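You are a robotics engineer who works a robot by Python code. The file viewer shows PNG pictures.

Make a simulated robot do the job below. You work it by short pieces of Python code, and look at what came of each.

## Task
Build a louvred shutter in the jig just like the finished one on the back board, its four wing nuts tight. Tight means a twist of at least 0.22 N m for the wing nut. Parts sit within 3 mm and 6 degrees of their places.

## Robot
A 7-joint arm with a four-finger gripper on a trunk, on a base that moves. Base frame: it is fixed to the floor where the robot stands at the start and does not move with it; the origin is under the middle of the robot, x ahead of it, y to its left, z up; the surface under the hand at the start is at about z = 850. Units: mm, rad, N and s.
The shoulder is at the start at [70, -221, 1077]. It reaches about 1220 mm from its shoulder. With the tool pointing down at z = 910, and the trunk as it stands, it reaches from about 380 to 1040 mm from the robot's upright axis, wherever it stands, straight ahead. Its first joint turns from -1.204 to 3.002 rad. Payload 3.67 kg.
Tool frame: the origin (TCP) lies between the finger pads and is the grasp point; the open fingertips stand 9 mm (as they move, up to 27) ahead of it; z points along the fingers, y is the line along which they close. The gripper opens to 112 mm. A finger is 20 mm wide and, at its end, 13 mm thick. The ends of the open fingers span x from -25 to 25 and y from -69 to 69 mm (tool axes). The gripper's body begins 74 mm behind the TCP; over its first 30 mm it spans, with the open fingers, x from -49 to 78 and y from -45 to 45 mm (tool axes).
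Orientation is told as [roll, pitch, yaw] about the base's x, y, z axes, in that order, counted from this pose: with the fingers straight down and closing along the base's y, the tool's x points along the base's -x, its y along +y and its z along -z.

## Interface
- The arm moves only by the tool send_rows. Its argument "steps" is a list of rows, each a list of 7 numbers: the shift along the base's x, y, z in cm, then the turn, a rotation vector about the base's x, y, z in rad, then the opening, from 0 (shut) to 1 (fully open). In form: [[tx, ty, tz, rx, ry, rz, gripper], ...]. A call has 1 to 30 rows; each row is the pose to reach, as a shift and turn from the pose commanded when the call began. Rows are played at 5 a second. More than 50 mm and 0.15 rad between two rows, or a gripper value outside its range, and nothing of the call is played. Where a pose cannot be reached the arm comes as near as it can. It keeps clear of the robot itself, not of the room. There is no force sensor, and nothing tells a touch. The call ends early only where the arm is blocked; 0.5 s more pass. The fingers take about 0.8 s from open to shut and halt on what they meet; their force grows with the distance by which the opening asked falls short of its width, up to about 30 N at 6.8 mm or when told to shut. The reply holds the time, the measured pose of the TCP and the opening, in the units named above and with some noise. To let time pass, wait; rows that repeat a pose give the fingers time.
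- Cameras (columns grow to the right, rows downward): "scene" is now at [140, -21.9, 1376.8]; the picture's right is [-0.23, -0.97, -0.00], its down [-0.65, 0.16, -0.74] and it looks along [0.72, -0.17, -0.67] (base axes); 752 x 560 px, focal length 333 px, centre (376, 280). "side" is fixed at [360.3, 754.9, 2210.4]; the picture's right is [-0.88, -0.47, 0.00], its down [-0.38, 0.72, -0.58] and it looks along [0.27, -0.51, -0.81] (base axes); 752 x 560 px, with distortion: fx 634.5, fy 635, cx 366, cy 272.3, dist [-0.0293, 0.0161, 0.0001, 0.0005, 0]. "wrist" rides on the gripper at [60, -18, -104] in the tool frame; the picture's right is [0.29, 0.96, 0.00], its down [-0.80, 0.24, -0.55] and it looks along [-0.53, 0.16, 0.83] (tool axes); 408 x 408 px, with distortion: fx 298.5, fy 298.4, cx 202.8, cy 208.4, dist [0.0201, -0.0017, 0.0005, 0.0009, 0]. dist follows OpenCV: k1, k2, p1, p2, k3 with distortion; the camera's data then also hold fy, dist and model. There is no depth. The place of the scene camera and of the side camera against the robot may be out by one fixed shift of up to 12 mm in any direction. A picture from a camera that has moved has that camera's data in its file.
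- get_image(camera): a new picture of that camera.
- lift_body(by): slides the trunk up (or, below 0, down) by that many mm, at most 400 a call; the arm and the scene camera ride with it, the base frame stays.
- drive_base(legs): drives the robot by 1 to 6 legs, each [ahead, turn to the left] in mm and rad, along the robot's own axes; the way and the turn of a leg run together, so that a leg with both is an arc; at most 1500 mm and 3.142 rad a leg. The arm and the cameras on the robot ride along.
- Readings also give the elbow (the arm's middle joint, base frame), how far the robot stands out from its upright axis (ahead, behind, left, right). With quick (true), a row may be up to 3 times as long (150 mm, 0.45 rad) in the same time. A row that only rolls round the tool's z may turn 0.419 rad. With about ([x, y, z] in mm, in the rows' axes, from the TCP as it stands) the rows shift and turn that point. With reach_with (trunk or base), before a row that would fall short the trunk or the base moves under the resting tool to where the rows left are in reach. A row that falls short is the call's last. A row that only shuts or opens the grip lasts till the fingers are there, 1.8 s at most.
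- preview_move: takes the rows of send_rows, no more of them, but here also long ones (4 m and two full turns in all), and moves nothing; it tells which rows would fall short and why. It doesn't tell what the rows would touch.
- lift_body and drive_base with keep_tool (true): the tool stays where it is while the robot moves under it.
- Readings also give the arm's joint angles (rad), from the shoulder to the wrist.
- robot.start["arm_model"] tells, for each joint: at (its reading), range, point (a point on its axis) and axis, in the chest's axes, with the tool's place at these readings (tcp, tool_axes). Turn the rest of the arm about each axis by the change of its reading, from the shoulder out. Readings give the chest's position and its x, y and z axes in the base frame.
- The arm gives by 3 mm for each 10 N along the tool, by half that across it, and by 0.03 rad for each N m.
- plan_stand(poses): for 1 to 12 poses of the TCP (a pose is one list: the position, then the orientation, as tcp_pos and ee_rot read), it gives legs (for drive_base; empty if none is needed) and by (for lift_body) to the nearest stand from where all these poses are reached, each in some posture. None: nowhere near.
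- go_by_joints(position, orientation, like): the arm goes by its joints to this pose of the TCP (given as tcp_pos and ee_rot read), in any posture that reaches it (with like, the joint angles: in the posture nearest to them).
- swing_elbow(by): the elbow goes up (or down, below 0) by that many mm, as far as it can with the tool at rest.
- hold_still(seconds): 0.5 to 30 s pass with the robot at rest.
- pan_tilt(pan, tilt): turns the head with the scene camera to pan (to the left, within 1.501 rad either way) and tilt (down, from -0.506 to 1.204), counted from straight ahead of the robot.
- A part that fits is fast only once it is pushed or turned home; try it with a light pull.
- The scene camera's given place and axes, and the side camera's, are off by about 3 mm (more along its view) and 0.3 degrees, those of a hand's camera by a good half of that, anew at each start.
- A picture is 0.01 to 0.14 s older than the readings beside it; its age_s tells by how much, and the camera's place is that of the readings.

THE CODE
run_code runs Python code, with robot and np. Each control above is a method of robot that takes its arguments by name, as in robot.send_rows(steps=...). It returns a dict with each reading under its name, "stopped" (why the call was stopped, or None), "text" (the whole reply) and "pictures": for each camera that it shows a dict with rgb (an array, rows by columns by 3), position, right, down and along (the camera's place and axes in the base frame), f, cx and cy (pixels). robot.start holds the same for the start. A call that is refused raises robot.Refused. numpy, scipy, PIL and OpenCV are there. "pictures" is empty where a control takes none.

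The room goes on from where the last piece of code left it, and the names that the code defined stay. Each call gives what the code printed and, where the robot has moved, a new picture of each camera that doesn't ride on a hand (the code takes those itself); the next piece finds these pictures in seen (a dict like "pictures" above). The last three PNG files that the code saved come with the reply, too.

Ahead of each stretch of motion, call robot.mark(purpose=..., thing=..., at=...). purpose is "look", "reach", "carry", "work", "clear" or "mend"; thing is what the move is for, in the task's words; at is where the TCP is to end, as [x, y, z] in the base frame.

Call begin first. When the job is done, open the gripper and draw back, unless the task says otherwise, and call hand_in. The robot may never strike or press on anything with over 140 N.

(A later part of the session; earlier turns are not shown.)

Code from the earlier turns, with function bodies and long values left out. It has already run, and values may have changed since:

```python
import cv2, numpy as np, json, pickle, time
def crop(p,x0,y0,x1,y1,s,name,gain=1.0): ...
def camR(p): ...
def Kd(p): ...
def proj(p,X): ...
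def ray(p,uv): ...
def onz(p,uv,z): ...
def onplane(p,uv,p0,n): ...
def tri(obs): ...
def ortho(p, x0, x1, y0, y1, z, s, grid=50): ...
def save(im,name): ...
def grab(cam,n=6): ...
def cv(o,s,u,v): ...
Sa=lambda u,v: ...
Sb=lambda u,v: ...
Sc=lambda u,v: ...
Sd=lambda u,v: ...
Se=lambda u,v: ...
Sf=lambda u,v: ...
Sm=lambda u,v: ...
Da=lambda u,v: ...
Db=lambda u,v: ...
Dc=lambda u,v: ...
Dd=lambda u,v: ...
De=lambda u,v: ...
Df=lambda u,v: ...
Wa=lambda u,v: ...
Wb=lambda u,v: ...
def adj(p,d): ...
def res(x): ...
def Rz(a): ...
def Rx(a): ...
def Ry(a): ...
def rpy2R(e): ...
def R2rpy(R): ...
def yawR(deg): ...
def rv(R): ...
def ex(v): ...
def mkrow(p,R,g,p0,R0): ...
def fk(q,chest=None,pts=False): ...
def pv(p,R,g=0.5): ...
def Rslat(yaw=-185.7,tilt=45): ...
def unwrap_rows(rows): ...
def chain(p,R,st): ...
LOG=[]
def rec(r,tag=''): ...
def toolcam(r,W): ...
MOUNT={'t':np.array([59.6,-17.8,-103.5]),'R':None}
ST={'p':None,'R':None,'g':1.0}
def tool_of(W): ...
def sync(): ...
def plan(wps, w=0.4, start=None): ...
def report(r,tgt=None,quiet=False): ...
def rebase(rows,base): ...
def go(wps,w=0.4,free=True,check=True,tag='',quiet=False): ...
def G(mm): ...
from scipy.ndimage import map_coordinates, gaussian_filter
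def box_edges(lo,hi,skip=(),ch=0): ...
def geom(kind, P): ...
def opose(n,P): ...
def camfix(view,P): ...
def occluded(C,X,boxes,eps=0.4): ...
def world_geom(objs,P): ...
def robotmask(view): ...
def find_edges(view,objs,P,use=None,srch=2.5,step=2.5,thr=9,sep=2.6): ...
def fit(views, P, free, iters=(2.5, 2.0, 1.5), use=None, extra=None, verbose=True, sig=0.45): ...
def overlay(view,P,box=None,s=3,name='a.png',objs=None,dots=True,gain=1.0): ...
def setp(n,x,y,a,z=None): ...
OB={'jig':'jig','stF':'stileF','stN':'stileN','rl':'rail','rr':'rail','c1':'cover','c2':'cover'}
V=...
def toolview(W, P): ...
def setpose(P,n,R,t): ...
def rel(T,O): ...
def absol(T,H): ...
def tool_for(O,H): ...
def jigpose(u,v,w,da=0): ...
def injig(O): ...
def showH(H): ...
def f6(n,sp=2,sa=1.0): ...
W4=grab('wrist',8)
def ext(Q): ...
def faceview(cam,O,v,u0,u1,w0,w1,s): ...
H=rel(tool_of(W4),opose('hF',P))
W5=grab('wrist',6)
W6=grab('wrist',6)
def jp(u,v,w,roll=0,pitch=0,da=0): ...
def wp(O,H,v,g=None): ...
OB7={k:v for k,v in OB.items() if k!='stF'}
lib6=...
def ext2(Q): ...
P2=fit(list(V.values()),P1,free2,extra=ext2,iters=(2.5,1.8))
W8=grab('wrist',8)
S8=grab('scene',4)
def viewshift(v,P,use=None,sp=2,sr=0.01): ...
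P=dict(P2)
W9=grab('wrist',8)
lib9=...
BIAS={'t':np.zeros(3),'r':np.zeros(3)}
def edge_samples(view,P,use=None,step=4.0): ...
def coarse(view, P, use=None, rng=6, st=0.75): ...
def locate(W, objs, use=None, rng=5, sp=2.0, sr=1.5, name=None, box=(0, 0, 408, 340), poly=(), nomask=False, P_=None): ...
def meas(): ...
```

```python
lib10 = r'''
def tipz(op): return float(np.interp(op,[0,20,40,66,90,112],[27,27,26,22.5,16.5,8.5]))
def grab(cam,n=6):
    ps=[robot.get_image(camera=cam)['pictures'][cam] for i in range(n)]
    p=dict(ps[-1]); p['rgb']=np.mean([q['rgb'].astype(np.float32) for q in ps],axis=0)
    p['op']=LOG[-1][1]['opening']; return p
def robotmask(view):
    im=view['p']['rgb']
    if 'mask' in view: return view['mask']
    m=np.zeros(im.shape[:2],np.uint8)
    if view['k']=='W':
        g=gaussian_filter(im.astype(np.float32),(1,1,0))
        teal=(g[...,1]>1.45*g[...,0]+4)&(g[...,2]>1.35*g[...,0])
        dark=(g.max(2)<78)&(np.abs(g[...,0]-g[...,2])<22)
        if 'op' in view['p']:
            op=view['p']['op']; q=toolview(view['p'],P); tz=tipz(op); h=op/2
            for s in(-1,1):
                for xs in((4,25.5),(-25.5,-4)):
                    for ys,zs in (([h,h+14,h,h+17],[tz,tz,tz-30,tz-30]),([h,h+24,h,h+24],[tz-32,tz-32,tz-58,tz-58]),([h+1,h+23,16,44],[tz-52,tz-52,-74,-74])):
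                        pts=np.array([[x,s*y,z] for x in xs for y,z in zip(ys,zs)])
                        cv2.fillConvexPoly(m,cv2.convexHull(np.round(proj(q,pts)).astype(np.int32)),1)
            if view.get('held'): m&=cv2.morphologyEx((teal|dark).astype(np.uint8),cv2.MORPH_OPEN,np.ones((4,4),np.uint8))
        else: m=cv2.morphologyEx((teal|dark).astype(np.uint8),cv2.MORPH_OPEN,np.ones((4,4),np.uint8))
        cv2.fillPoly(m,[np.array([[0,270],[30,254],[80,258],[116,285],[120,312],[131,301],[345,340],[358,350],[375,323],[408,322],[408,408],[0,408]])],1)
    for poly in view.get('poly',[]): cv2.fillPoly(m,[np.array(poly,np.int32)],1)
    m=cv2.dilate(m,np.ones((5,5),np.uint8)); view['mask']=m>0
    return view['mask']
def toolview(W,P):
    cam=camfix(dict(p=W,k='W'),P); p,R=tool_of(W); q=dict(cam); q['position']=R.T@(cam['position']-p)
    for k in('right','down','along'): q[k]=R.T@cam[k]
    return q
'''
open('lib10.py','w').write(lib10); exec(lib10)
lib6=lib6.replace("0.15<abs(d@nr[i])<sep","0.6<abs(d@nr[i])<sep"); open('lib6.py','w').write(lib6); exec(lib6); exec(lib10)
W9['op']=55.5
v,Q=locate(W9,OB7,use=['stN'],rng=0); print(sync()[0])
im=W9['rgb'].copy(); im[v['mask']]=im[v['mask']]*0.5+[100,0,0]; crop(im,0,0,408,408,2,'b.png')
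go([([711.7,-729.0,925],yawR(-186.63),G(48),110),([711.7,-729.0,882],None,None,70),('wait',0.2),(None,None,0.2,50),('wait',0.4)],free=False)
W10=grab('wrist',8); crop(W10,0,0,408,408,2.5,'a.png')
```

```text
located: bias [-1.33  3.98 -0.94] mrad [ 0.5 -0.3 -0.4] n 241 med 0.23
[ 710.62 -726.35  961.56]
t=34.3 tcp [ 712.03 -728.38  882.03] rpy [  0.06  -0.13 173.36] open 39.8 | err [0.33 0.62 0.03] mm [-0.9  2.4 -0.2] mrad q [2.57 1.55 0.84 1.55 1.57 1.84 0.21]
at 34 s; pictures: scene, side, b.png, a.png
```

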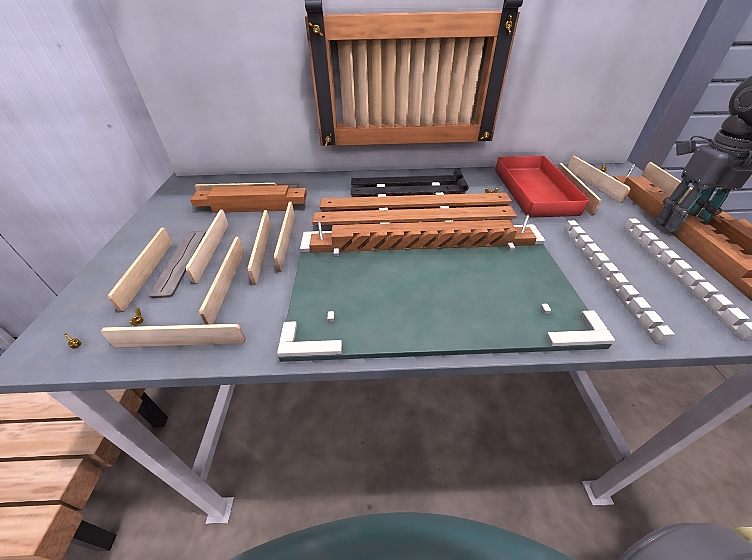

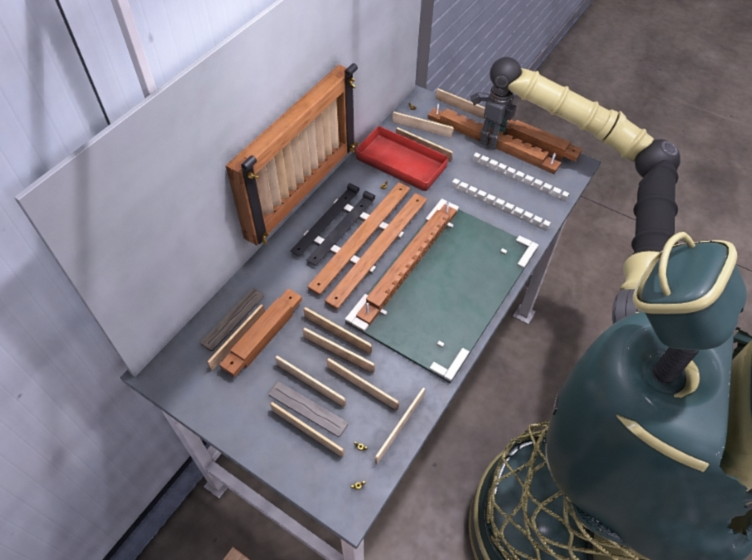

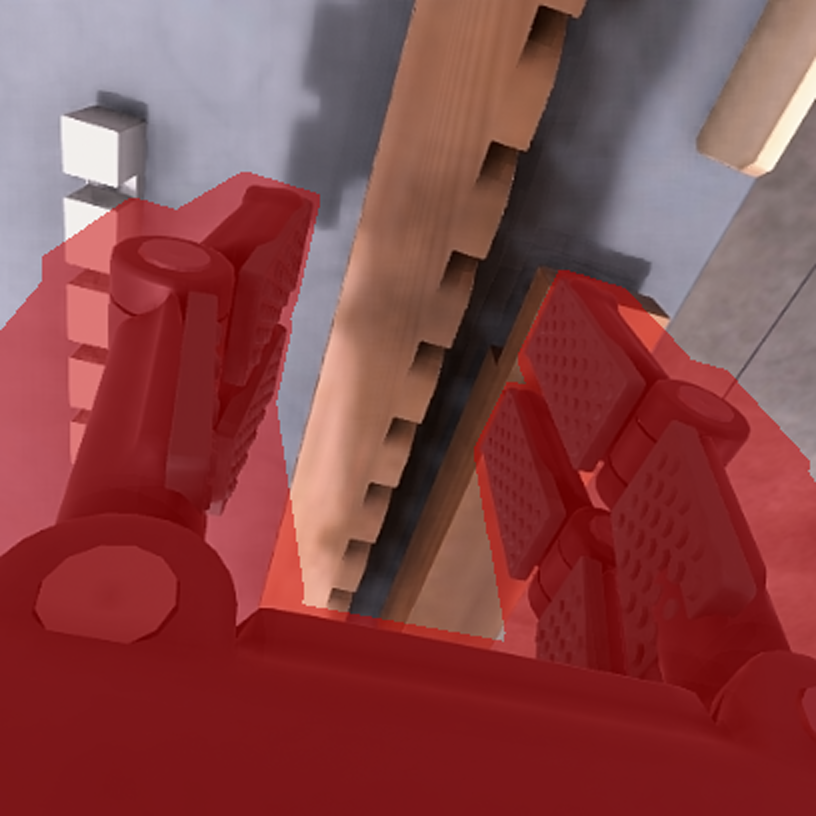

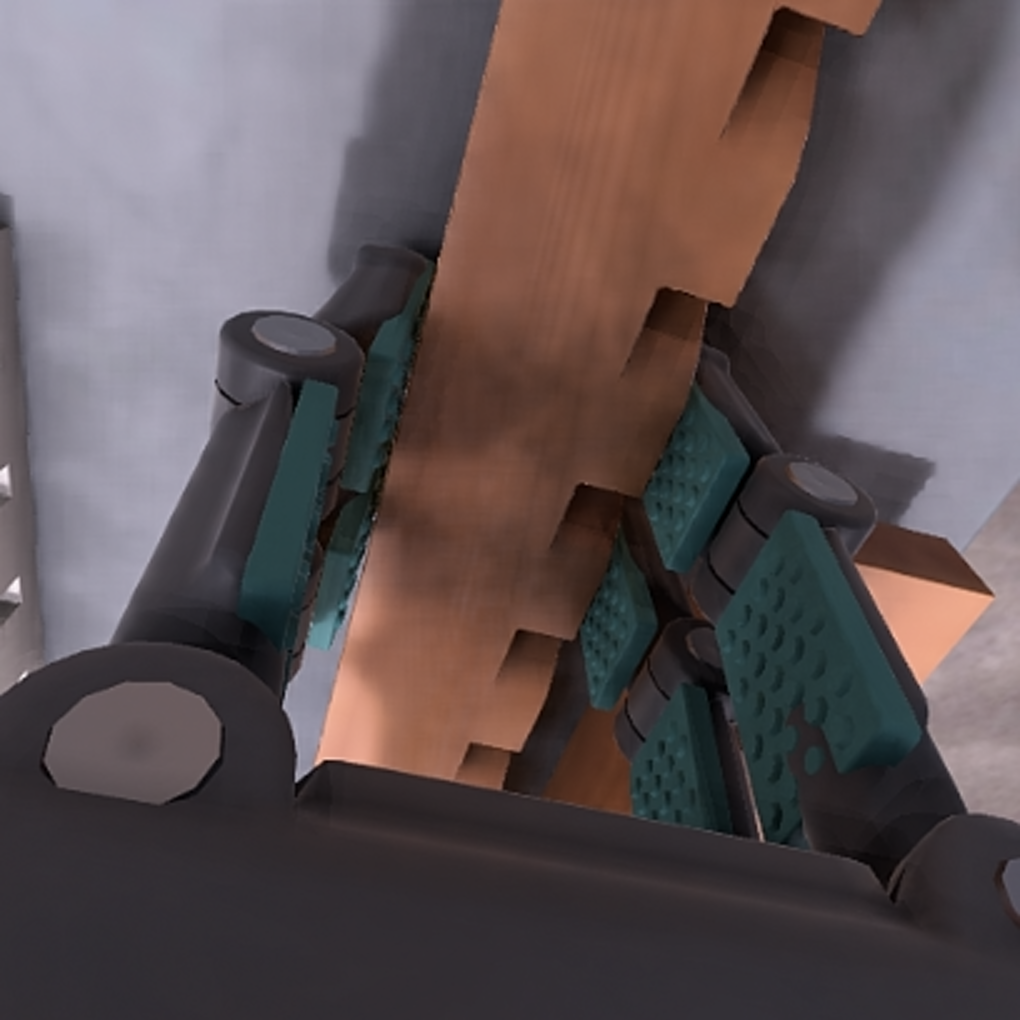

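```python
lib11 = r'''
def inhand(W,kind,H0,name=None,box=(60,0,408,340),sp=(2,1,1.5),sa=(0.5,0.7,0.3),its=(4,2.5,1.8)):
    # fit the held part in the tool's frame; the part's w is taken along the tool's -z
    q=toolview(W,P); F=np.diag([1.,-1,-1]); c=dict(q); c['position']=F@q['position']
    for k in('right','down','along'): c[k]=F@q[k]
    v=dict(p=c,k='X',objs={'h':kind}); v['mask']=robotmask(dict(p=W,k='W',held=True))
    Q=dict(P); setpose(Q,'h',F@H0[0],F@H0[1])
    fr={'h.x':(None,sp[0]),'h.y':(None,sp[1]),'h.z':(None,sp[2]),'h.r':(None,sa[0]),'h.p':(None,sa[1]),'h.a':(None,sa[2])}
    Q=fit([v],Q,fr,iters=its,verbose=False); R,t=opose('h',Q); Hn=(F@R,F@t)
    if name: overlay(v,Q,box,3,name)
    print('n',len(v['obs']),end=' '); showH(Hn); return Hn
'''
open('lib11.py','w').write(lib11); exec(lib11)
HN=inhand(W10,'stileN',rel(meas()[:2],opose('stN',P)),'a.png')
q=toolview(W10,P)
def grid(im,u0,u1,w0,w1,s,st=5):
    im=np.ascontiguousarray(np.clip(im,0,255).astype(np.uint8))
    for u in np.arange(np.ceil(u0/st)*st,u1,st):
        for w in np.arange(np.ceil(w0/st)*st,w1,st): cv2.circle(im,(int((u1-u)*s),int((w1-w)*s)),1,(0,255,255),-1)
        cv2.putText(im,'%d'%u,(int((u1-u)*s)-8,12),0,0.4,(255,255,0),1)
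    for w in np.arange(np.ceil(w0/st)*st,w1,st): cv2.putText(im,'%d'%w,(0,int((w1-w)*s)+4),0,0.4,(255,255,0),1)
    return im
a=grid(faceview(q,HN,-19.9,-20,80,10,45,12)*1.4,-20,80,10,45,12); b=grid(faceview(q,HN,-19.9+10.65,-20,80,10,45,12)*1.4,-20,80,10,45,12)
save(np.vstack([a,b]),'b.png')
```

```text
n 150 in hand: t [-0.31  0.13 33.4 ] rot [179.96   0.16  -0.01]
at 34 s; pictures: a.png, b.png
```

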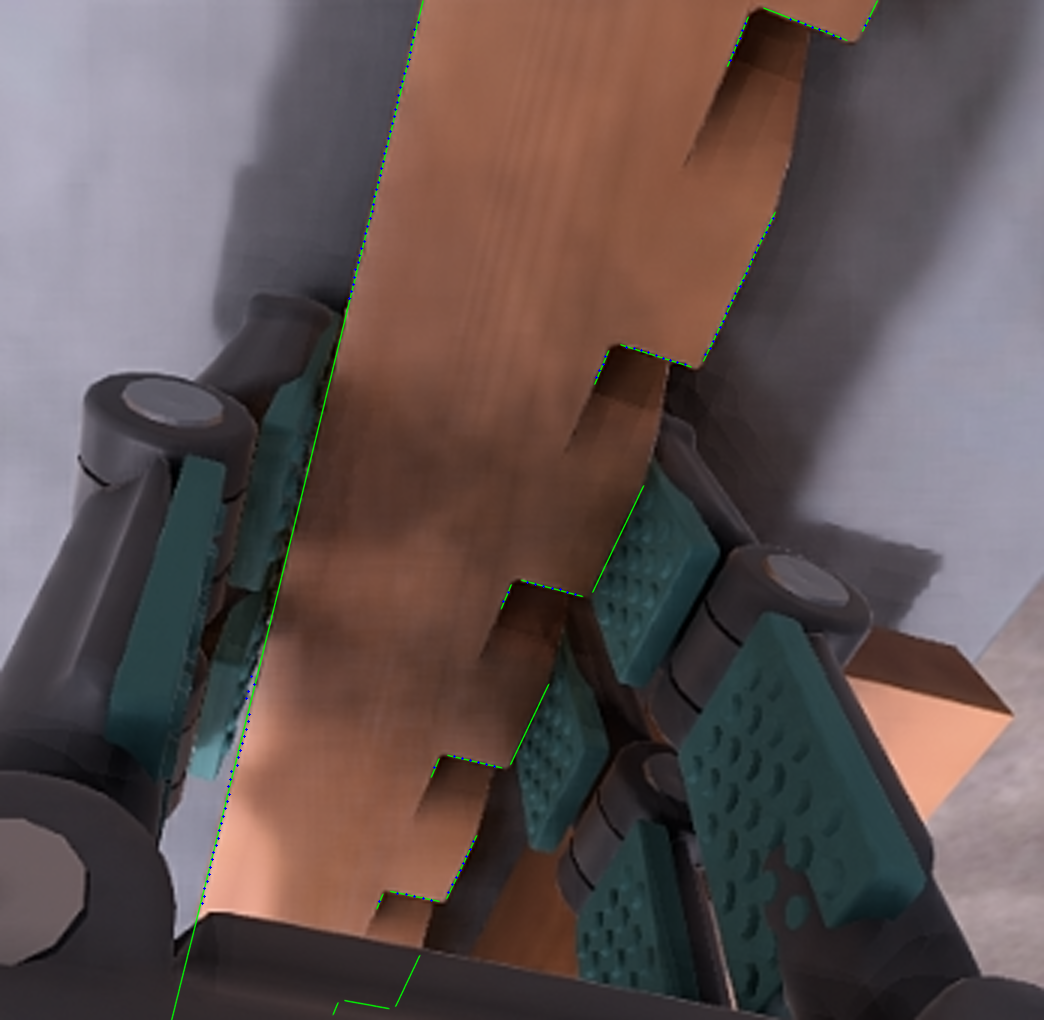

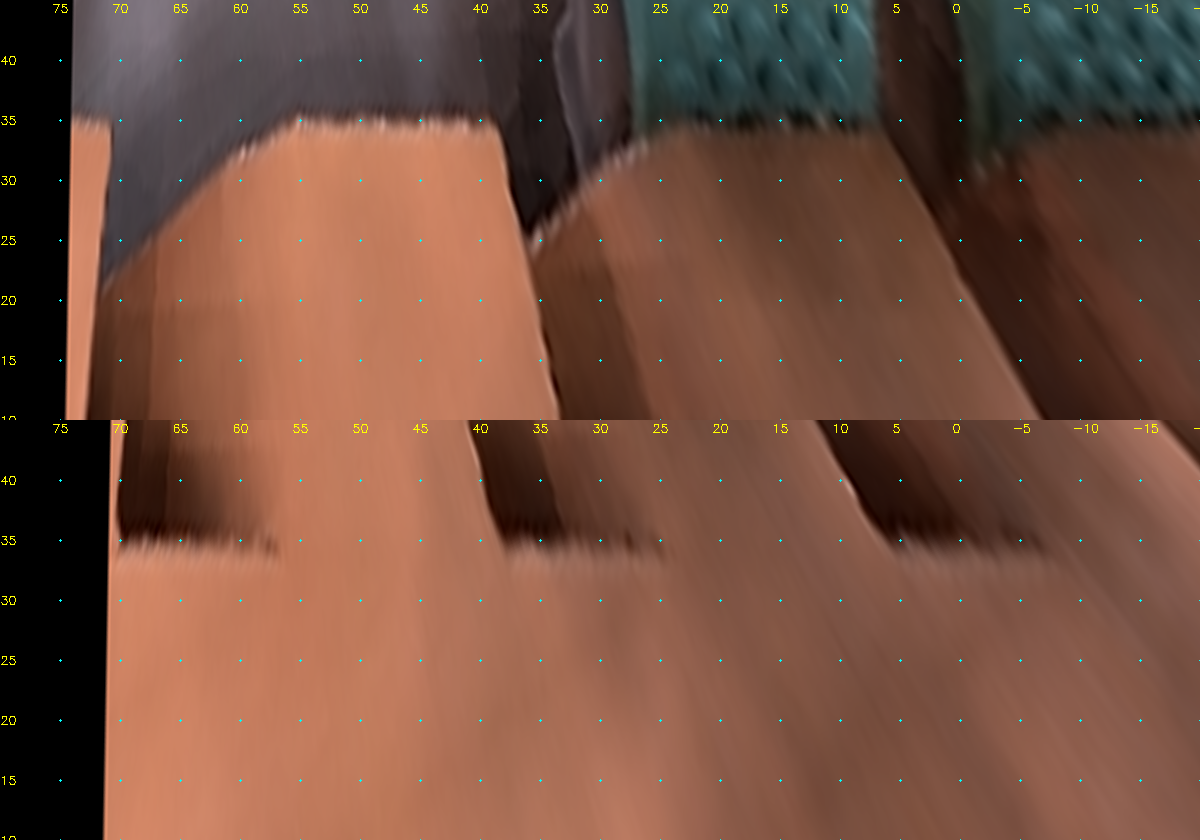

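```python
s=12; fv=faceview(q,HN,-19.9,-20,80,10,45,s); red=fv[...,0]-fv[...,2]; lum=gaussian_filter(red,1.5)
for u0 in (70.65,70.65-31.94):
    pts=[]
    for du in np.arange(-22,0.5,1.0):
        u=u0+du; c=int((80-u)*s); col=lum[:,c]; wexp=min(35,21.5-du*1.05); r0=int((45-wexp-3)*s); r1=int((45-wexp+3)*s)
        g=np.diff(col[r0:r1]); k=np.argmax(g); pts.append((du,45-(r0+k+.5)/s))
    print(np.array(pts).T)
# stack the slots seen by the scene camera on the far stile
acc=[]
for key,n in (('S4','hF'),('S7','F'),('S8','F')):
    cam=camfix(V[key],P)
    for k in range(10):
        if key=='S4' and k in(3,4,5): continue
        u=P['slU']+(k-4.5)*P['slP']; acc.append(faceview(cam,opose(n,P),19.9,u-25,u+35,-5,42,14))
st=np.mean(acc,0); save(grid(st*1.5,-25,35,-5,42,14),'a.png')
```

```text
[[-22.   -21.   -20.   -19.   -18.   -17.   -16.   -15.   -14.   -13.   -12.   -11.   -10.    -9.    -8.    -7.    -6.    -5.    -4.    -3.    -2.    -1.
    0.  ]
 [ 34.96  34.62  34.96  34.54  34.79  34.46  34.71  34.96  34.29  33.71  33.04  32.54  31.88  31.21  29.71  29.12  28.29  26.96  26.12  24.79  24.04  22.79
   21.96]]
[[-22.   -21.   -20.   -19.   -18.   -17.   -16.   -15.   -14.   -13.   -12.   -11.   -10.    -9.    -8.    -7.    -6.    -5.    -4.    -3.    -2.    -1.
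    0.  ]
 [ 34.71  34.29  34.12  34.38  34.62  34.88  34.96  34.62  34.29  34.21  32.21  31.62  31.38  31.04  30.71  28.96  28.46  26.54  26.12  25.54  26.04  25.54
   23.79]]
at 34 s; pictures: a.png
```

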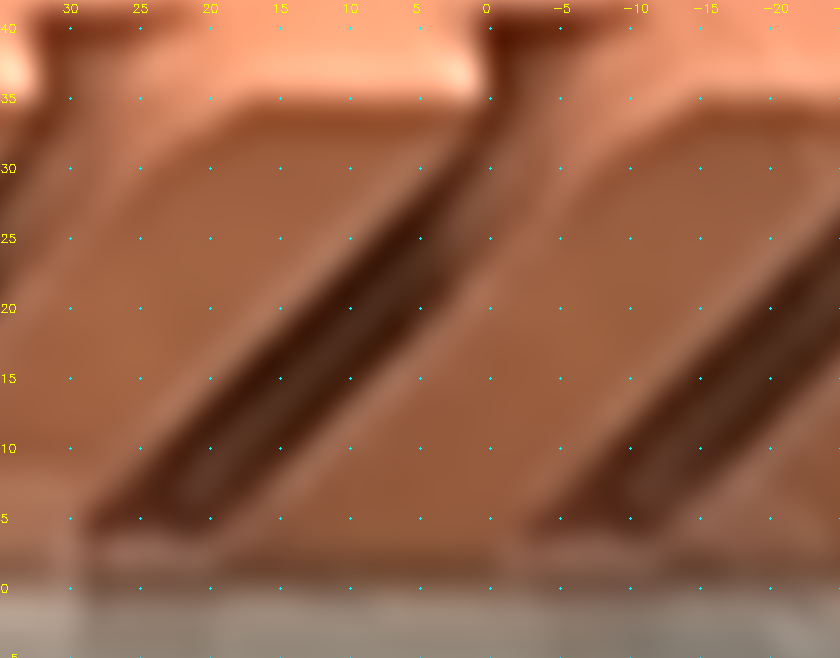

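```python
H=HN
pt,Rt=tool_for(jp(0,108.5,34,-3.5),H); print(pt)
robot.mark(purpose='carry',thing='near stile',at=tool_for(jp(0,110,P['jB']),H)[0].tolist())
b=BIAS['t'].copy(); ST['p']=ST['p']-b; BIAS['t']=np.zeros(3); BIAS['r']=np.zeros(3)
go([(ST['p']+[0,0,65],None,None,150),([630,-450,965],yawR(-135),None,220),(pt+[6,-20,30],Rt,None,200),(pt,Rt,None,80)])
W11=grab('wrist',8); S11=grab('scene',4); D11=grab('side',4)
H=inhand(W11,'stileN',H)
OB11={k:v for k,v in OB7.items() if k!='stN'}; OB11['h']='stileN'
setpose(P,'h',*absol(meas()[:2],H)); print(injig(opose('h',P)))
overlay(dict(p=W11,k='W',objs=OB11),P,(0,0,408,340),3,'a.png'); overlay(dict(p=S11,k='T',objs=OB11),P,(265,215,635,375),3.6,'b.png')
```

```text
[ 512.   -157.4   916.73]
t=39.5 tcp [ 510.29 -155.62  920.36] rpy [  3.62  -0.3  -95.87] open 39.8 | err [-1.71  1.78  3.62] mm [-2.7 -2.5 -1.1] mrad q [ 2.48  1.04  1.08  2.49  2.02  1.44 -0.05] 
n 114 in hand: t [-0.36  0.12 33.47] rot [179.9   -0.01   0.02]
(array([  1.46, 110.3 ,  37.55]), array([-3.72,  0.31, -0.1 ]))
at 40 s; pictures: scene, side, a.png, b.png
```

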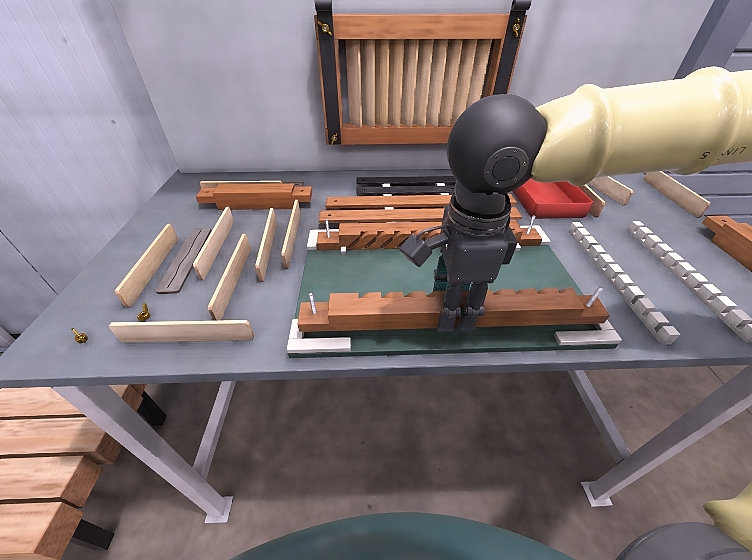

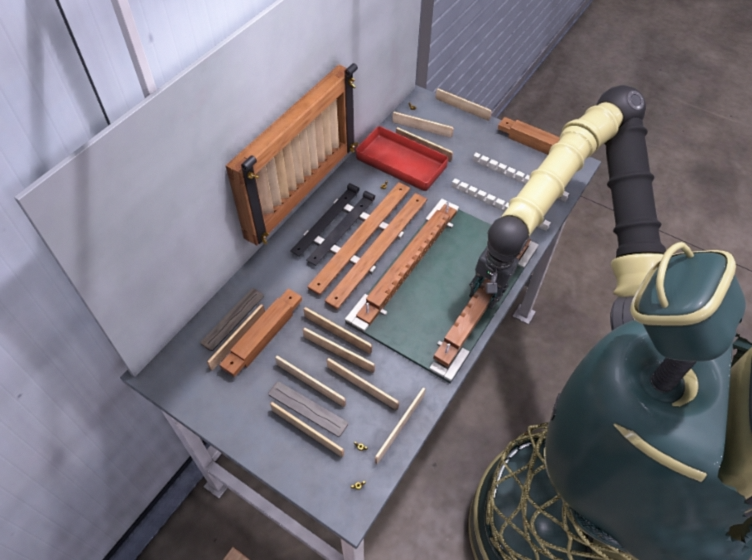

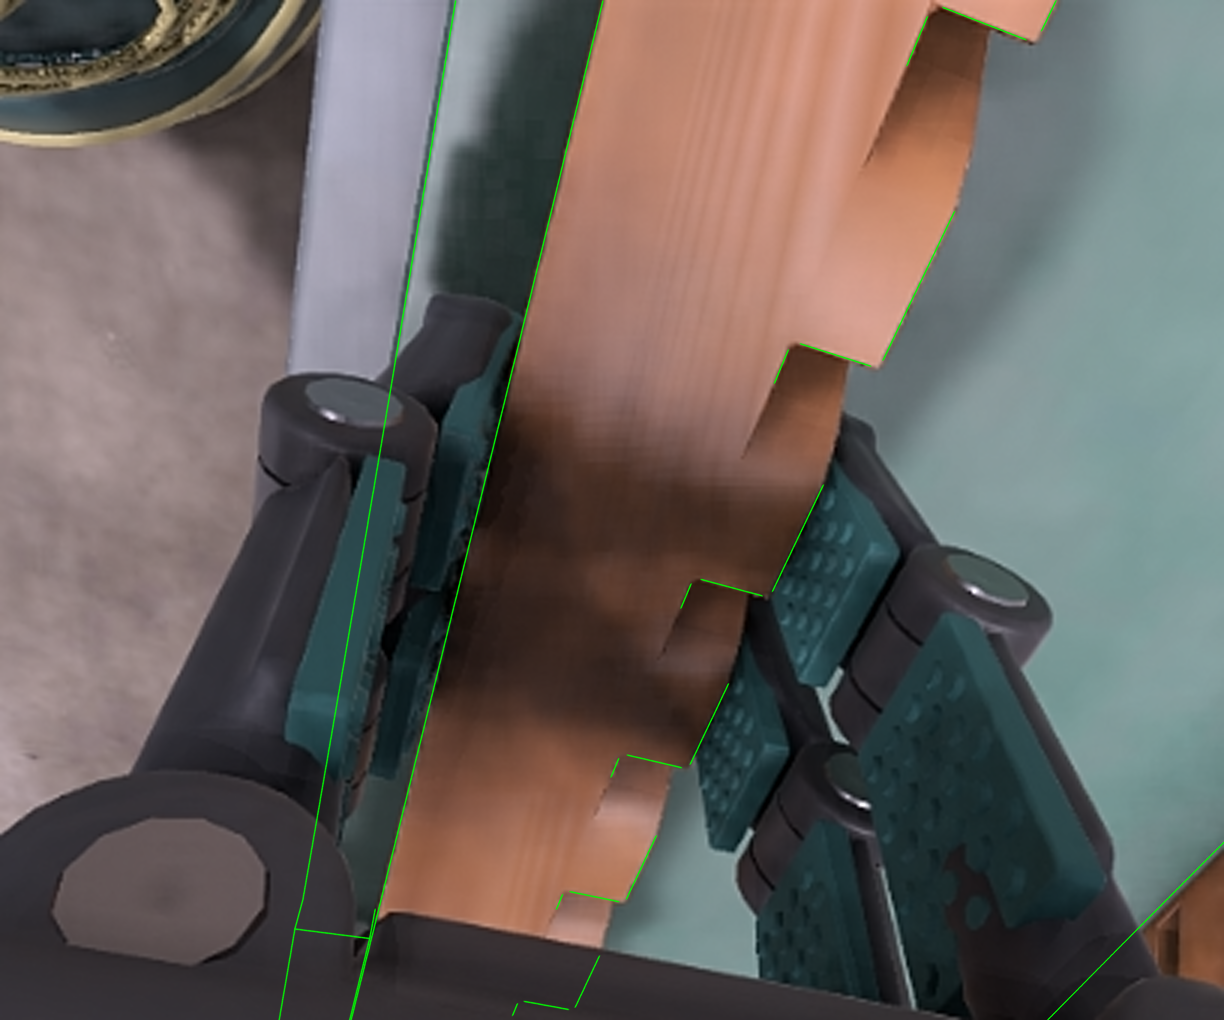

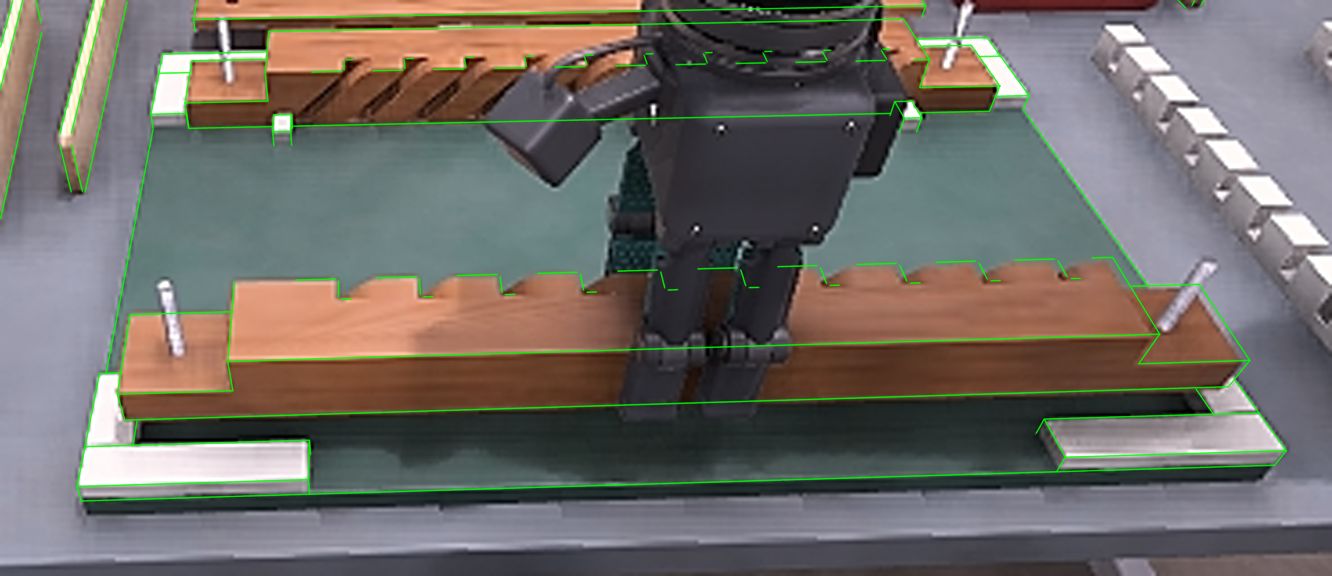

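```python
lib6=lib6.replace("verbose=True,sig=0.45):","verbose=True,sig=0.45,link=None):").replace("        obs=[]\n        for v in views:","        obs=[]\n        if link: link(P)\n        for v in views:").replace("Q.update(zip(names,x)); r=[]","Q.update(zip(names,x)); link and link(Q); r=[]").replace("    sd=np.sqrt(","    if link: link(P)\n    sd=np.sqrt(").replace("    if verbose:\n        print('views","    P['_sd']=dict(zip(names,sd))\n    if verbose:\n        print('views")
open('lib6.py','w').write(lib6); exec(lib6); exec(lib10)
lib12 = r'''
def arm_polys(p,k,T=None):
    cam=camfix(dict(p=p,k=k),P); r=LOG[-1][1]; Rc=np.array(r['chest axes']).T
    _,_,J=fk(r['joint angles'],[0,0,0],True); J=J@Rc.T+r['chest position']; tp,tR=meas()[:2] if T is None else T
    sph=np.array([[np.cos(a)*np.cos(b),np.sin(a)*np.cos(b),np.sin(b)] for a in np.arange(0,6.28,.52) for b in np.arange(-1.57,1.6,.52)]); out=[]
    def hull(X):
        X=X[((X-cam['position'])@camR(cam).T)[:,2]>30]
        if len(X)>3: out.append(cv2.convexHull(np.clip(np.round(proj(cam,X)),-3000,3000).astype(np.int32)).reshape(-1,2))
    for A,B,ra,rb in ((J[1],J[3],75,70),(J[3],J[5],62,52),(J[5],tp-tR[:,2]*150,52,48)):
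        for s in np.arange(0,1,.25): hull(np.vstack([A+(B-A)*s+sph*(ra+(rb-ra)*s),A+(B-A)*(s+.25)+sph*(ra+(rb-ra)*(s+.25))]))
    def bx(xs,ys,zs): return np.array([[x,y,z] for x in xs for y in ys for z in zs],float)
    h=r['opening']/2; tz=tipz(r['opening'])
    hull(bx((-52,45),(-47,47),(-150,-70))@tR.T+tp); hull(bx((40,100),(-45,10),(-150,-92))@tR.T+tp)
    for s in(-1,1):
        hull(bx((-26,26),(s*h,s*(h+16)),(tz,tz-35))@tR.T+tp); hull(np.vstack([bx((-27,27),(s*h,s*(h+24)),(tz-32,tz-52)),bx((-27,27),(s*14,s*45),(-75,))])@tR.T+tp)
    return out
def snap(n=6):
    s=dict(W=grab('wrist',n),S=grab('scene',3),D=grab('side',3)); s['pS']=arm_polys(s['S'],'T'); s['pD']=arm_polys(s['D'],'D'); s['r']=LOG[-1][1]; return s
NEAR=('jig','F','N','c1','c2')
def locate3(sn,objs,kind=None,H=None,cams='WSD',use=None,sp=1.5,sr=1.5,names=None,its=(3,2,1.6),boxS=(265,190,635,375),boxD=(330,180,560,400),quiet=False):
    Q=dict(P); W=sn['W']; p,R=tool_of(W); ob=dict(objs)
    if kind: ob['h']=kind
    vw=dict(p=W,k='W',objs=ob,id='tmp',use=[n for n in objs if use is None or n in use])
    us=[n for n in ob if use is None or n in use or n=='h']
    vs=dict(p=sn['S'],k='T',objs=ob,id='ts',poly=sn['pS'],use=us); vd=dict(p=sn['D'],k='D',objs=ob,id='td',poly=sn['pD'],use=us)
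    c0=camfix(dict(p=W,k='W'),Q); fr={}
    for i in range(6):
        Q['tmp_%d'%i]=(R.T@BIAS['t'])[i] if i<3 else 0; fr['tmp_%d'%i]=(None,sp) if i<3 else (0,sr)
        for c,k in (('S','ts'),('D','td')):
            if c in cams: Q[k+'_%d'%i]=0; fr[k+'_%d'%i]=(0,0.3 if i<3 else 0.4)
    def pose(Q):
        c1=camfix(vw,Q); dR=camR(c1).T@camR(c0); return c1['position']+dR@(p-c0['position']),dR@R,dR
    def link(Q):
        if kind: setpose(Q,'h',*absol(pose(Q)[:2],H))
    views=[v for c,v in (('W',vw),('S',vs),('D',vd)) if c in cams]
    Q=fit(views,Q,fr,iters=its,verbose=False,link=link)
    p2,R2,dR=pose(Q); BIAS['t']=p2-p; BIAS['r']=rv(dR)
    if not quiet: print('located: bias',np.round(BIAS['t'],2),'mrad',np.round(BIAS['r']*1000,1),'n',[len(v['obs']) for v in views],'sd',np.round([Q['_sd']['tmp_%d'%i] for i in range(6)],2))
    if names:
        for nm,v,b,s in zip(names,(vw,vs,vd),((0,0,408,340),boxS,boxD),(3,1330/(boxS[2]-boxS[0]),1100/(boxD[2]-boxD[0]))):
            if nm: overlay(v,Q,b,s,nm)
    return Q
'''
open('lib12.py','w').write(lib12); exec(lib12)
OBS_={k:v for k,v in OB7.items() if k!='stN'}
sn=snap()
Q=locate3(sn,OBS_,'stileN',H,use=NEAR,names=('a.png','b.png','c.png'))
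print(injig(opose('h',Q)))
```

```text
located: bias [ 0.12  0.96 -1.3 ] mrad [ 3.6  1.6 -0.1] n [36, 811, 497] sd [0.22 0.23 0.18 1.41 0.91 0.85]
(array([  2.55, 110.34,  36.25]), array([-3.61,  0.12, -0.11]))
at 40 s; pictures: a.png, b.png, c.png
```

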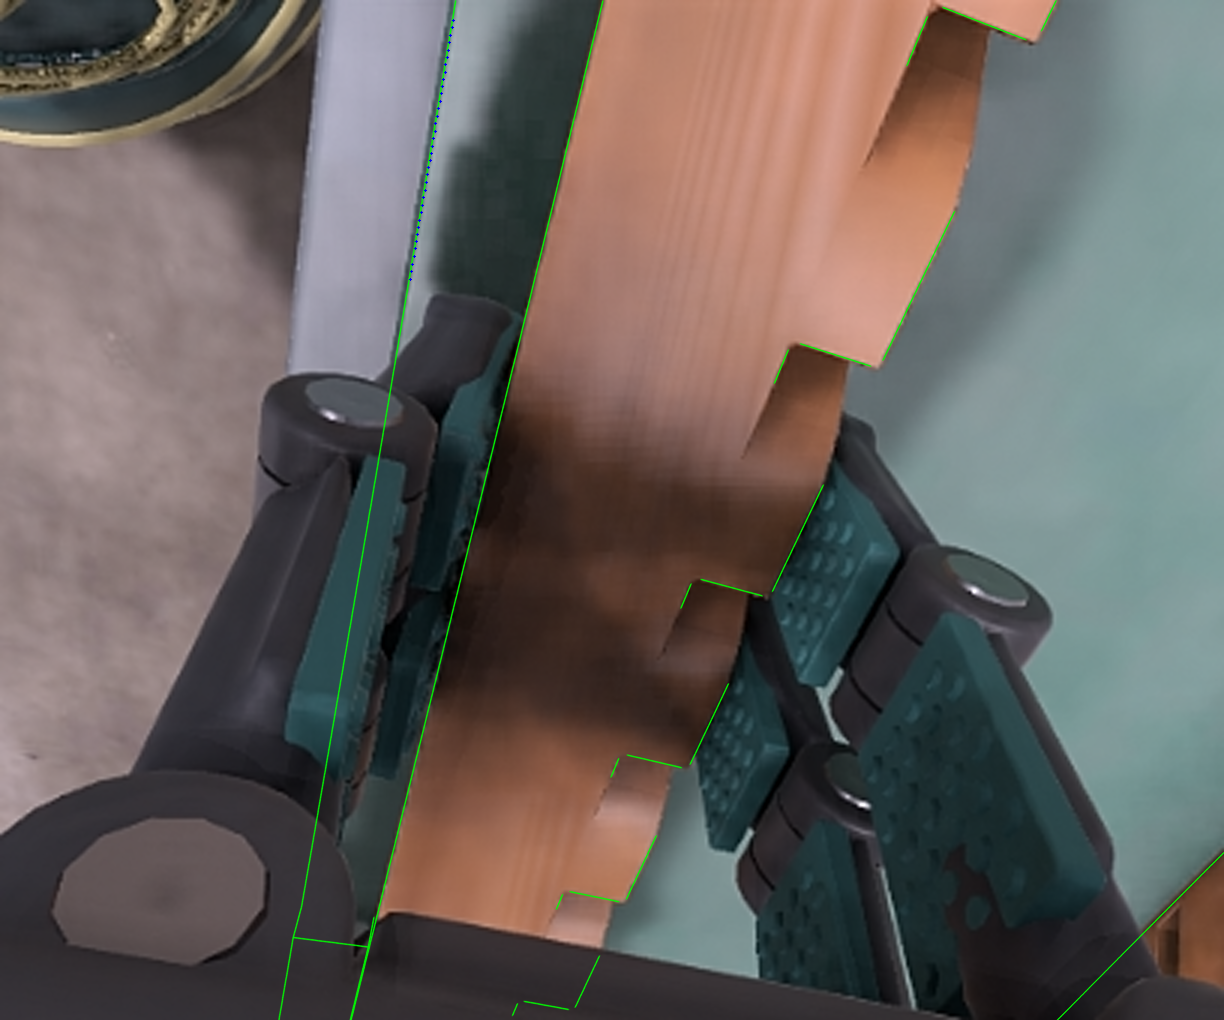

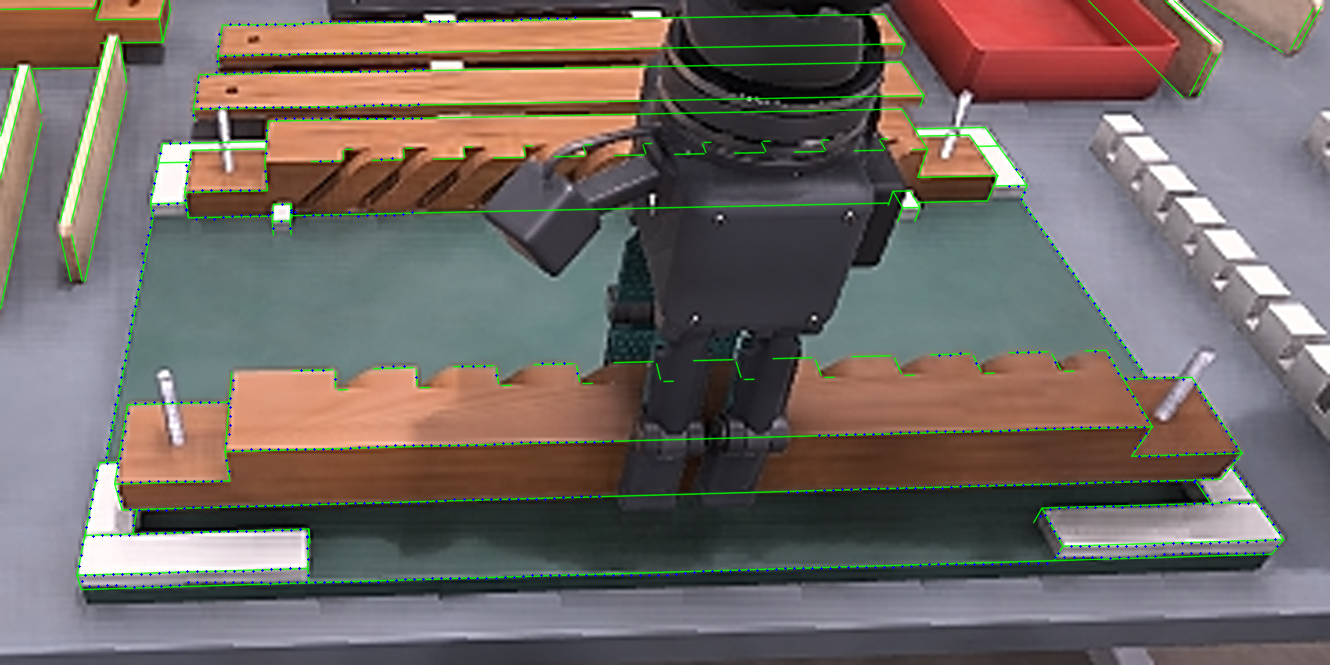

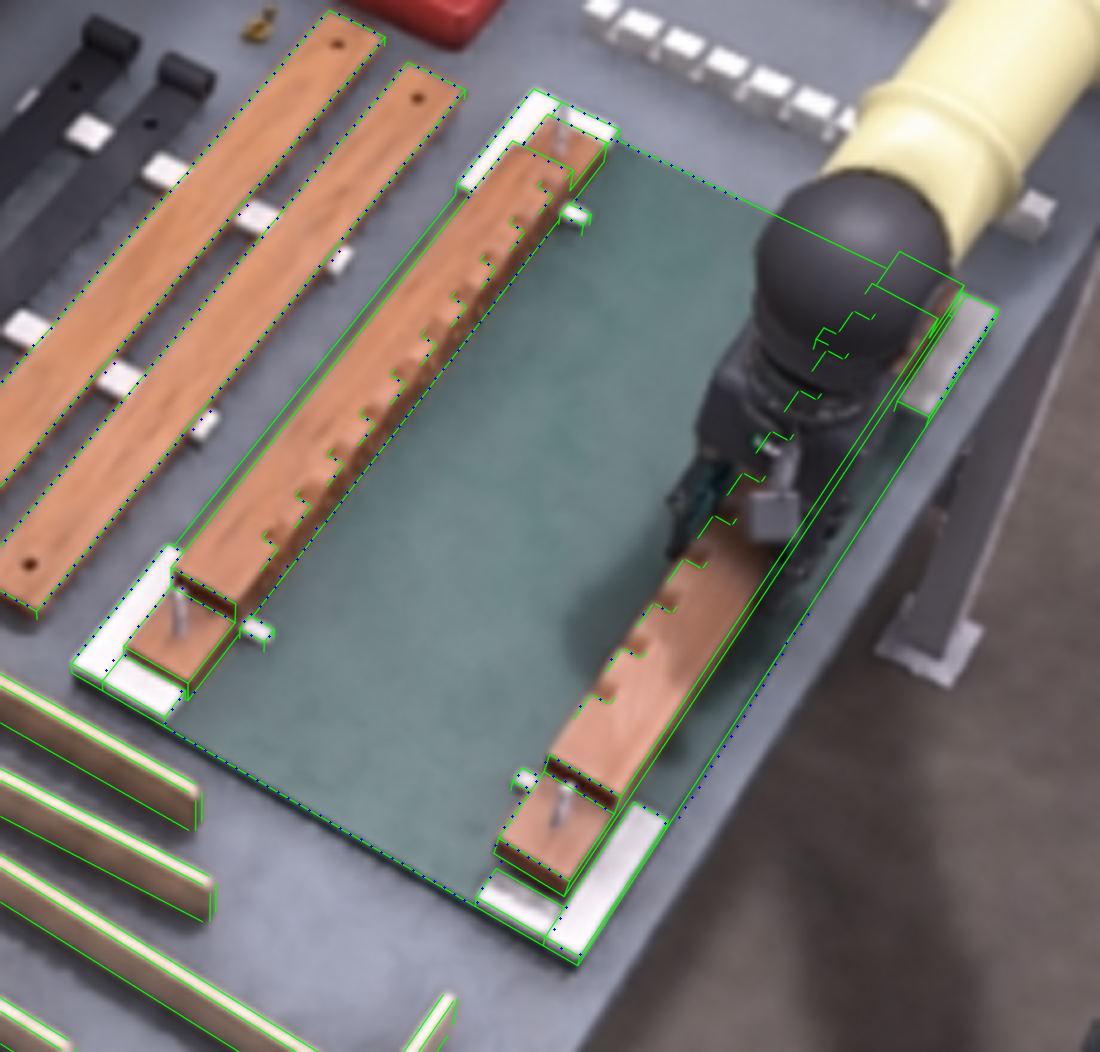

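```python
sync()
go([wp(jp(0,108.9,29,-3.5),H,30),wp(jp(0,108.9,23.5,-3.5),H,20)])
sn=snap(); Q=locate3(sn,OBS_,'stileN',H,use=NEAR); print(injig(opose('h',Q))); sync()
```

```text
t=40.9 tcp [ 513.21 -156.39  902.44] rpy [  3.52  -0.18 -95.88] open 39.8 | err [ 1.57  1.03 -3.87] mm [-3.5 -1.7 -1.9] mrad q [ 2.46  1.04  1.06  2.5   1.99  1.43 -0.05] 
located: bias [ 0.58 -0.03  0.19] mrad [ 2.8  0.4 -0.6] n [40, 776, 507] sd [0.21 0.21 0.16 1.42 0.91 0.83]
(array([  0.1 , 106.77,  21.12]), array([-3.69,  0.23, -0.14]))
at 41 s; pictures: scene, side
```

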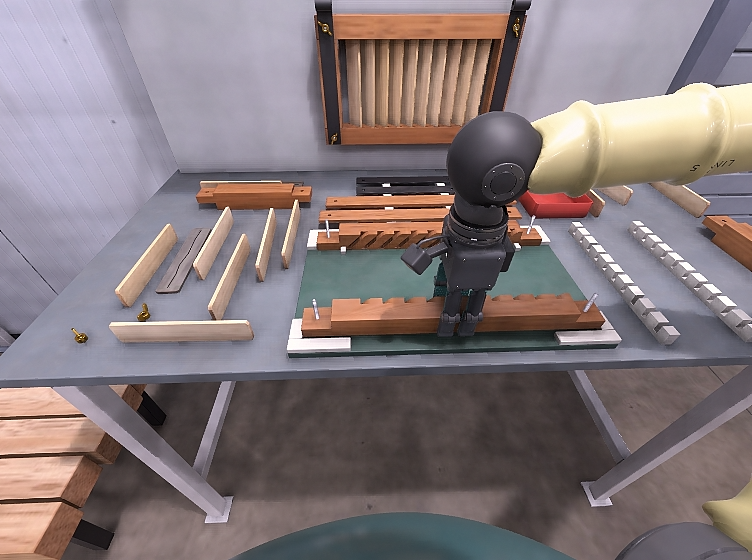

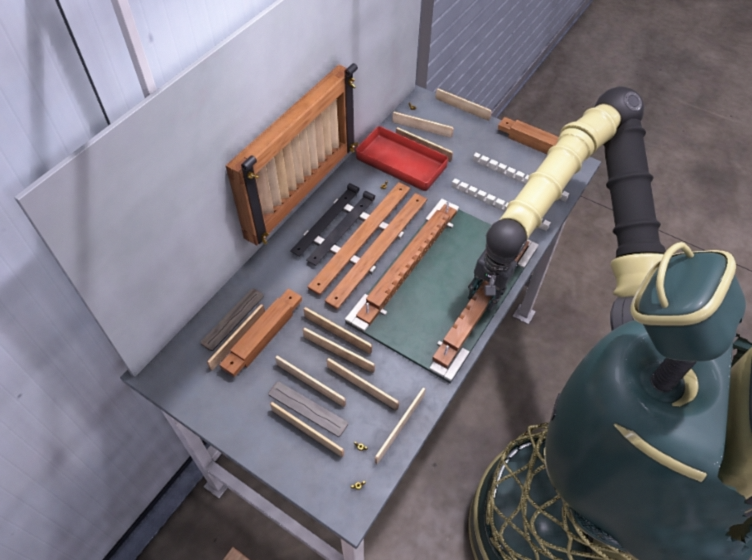

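```python
go([wp(jp(0,108.3,19.5,-3.5),H,8),wp(jp(0,110.9,19.0,-3.2),H,7),wp(jp(0,110.7,14.5,-1.0),H,10)],free=False)
sn=snap(); Q=locate3(sn,OBS_,'stileN',H,use=NEAR); print(injig(opose('h',Q)))
```

```text
t=42.8 tcp [ 511.67 -157.95  899.28] rpy [  0.92   0.37 -95.89] open 39.8 | err [ 0.37 -0.57  1.91] mm [ 6.2 -0.9 -2.1] mrad q [ 2.45  1.05  1.05  2.49  2.02  1.42 -0.07] 
located: bias [ 0.67  0.54 -0.2 ] mrad [1.9 0.4 0.9] n [37, 823, 510] sd [0.21 0.21 0.16 1.43 0.88 0.85]
(array([  0.22, 110.23,  16.02]), array([-1.02, -0.3 , -0.04]))
at 43 s; pictures: scene, side
```

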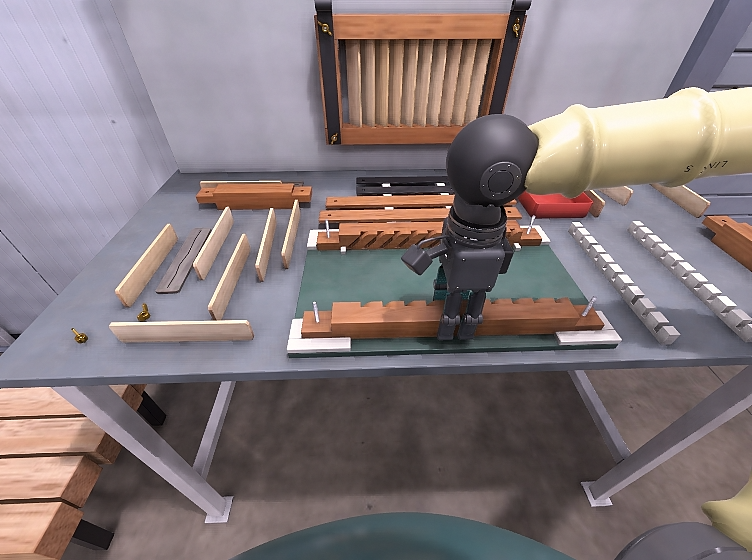

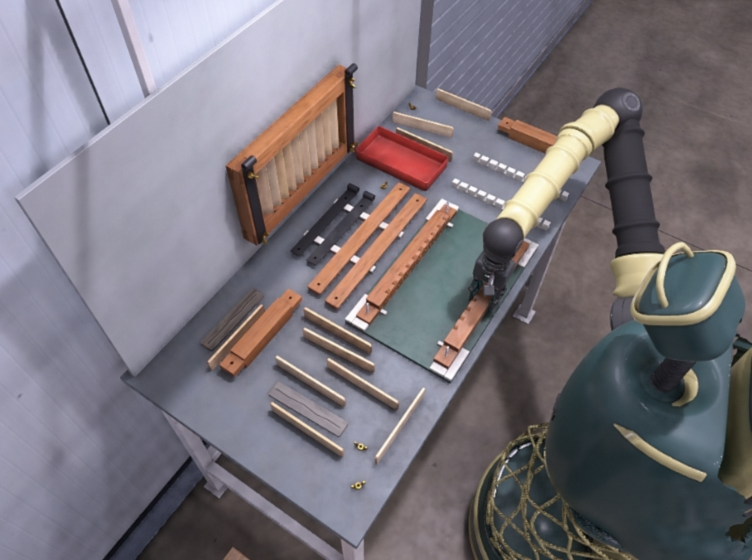

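```python
go([wp(jp(0,110.4,9.6,0,0.2),H,10)],free=False)
print(injig(absol(meas()[:2],H)))
def slat_grasp(n,dz=0,flip=-180):
    R,t=opose(n,P); return t+[0,0,P['sH']+9+dz], yawR(P[n+'.a']+flip)
robot.mark(purpose='clear',thing='near stile',at=(ST['p']+[0,0,70]).tolist())
go([(None,None,G(56),50),('wait',0.2),(ST['p']+[0,0,35],None,None,120)],w=0.3,free=False,quiet=True)
pg,Rg=slat_grasp('se')
robot.mark(purpose='reach',thing='slat 1',at=pg.tolist())
go([(ST['p']+[20,15,50],None,None,180),([700,20,985],yawR(-160),G(45),200),(pg+[0,0,60],Rg,G(34),180)])
sn=snap(); setpose(P,'N',*jp(0,110.2,P['jB']+0.4)); OBN={k:v for k,v in OBS_.items()}; OBN['N']='stileN'
v,Q=locate(sn['W'],OBN,use=['se','sd','jig','F'],name='a.png')
overlay(dict(p=sn['S'],k='T',objs=OBN),P,(265,190,635,375),3.6,'b.png')
```

```text
t=43.9 tcp [ 512.1  -157.93  894.51] rpy [  0.03  -0.08 -95.81] open 39.8 | err [-0.09 -0.58  2.03] mm [ 1.6 -2.4 -0.6] mrad q [ 2.44  1.05  1.05  2.49  2.02  1.42 -0.08] 
(array([ -0.53, 110.36,  11.63]), array([-0.13,  0.1 , -0.04]))
t=49.7 tcp [795.59  89.11 957.73] rpy [ -0.12   0.12 175.41] open 33.5 | err [ 0.14 -1.44  0.7 ] mm [ 1.9 -2.3  4.7] mrad q [2.35 0.3  0.91 1.64 2.32 1.25 1.13] 
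located: bias [ 0.57  0.33 -0.25] mrad [-0.7  0.5 -0.1] n 558 med 0.18
at 50 s; pictures: scene, side, a.png, b.png
```

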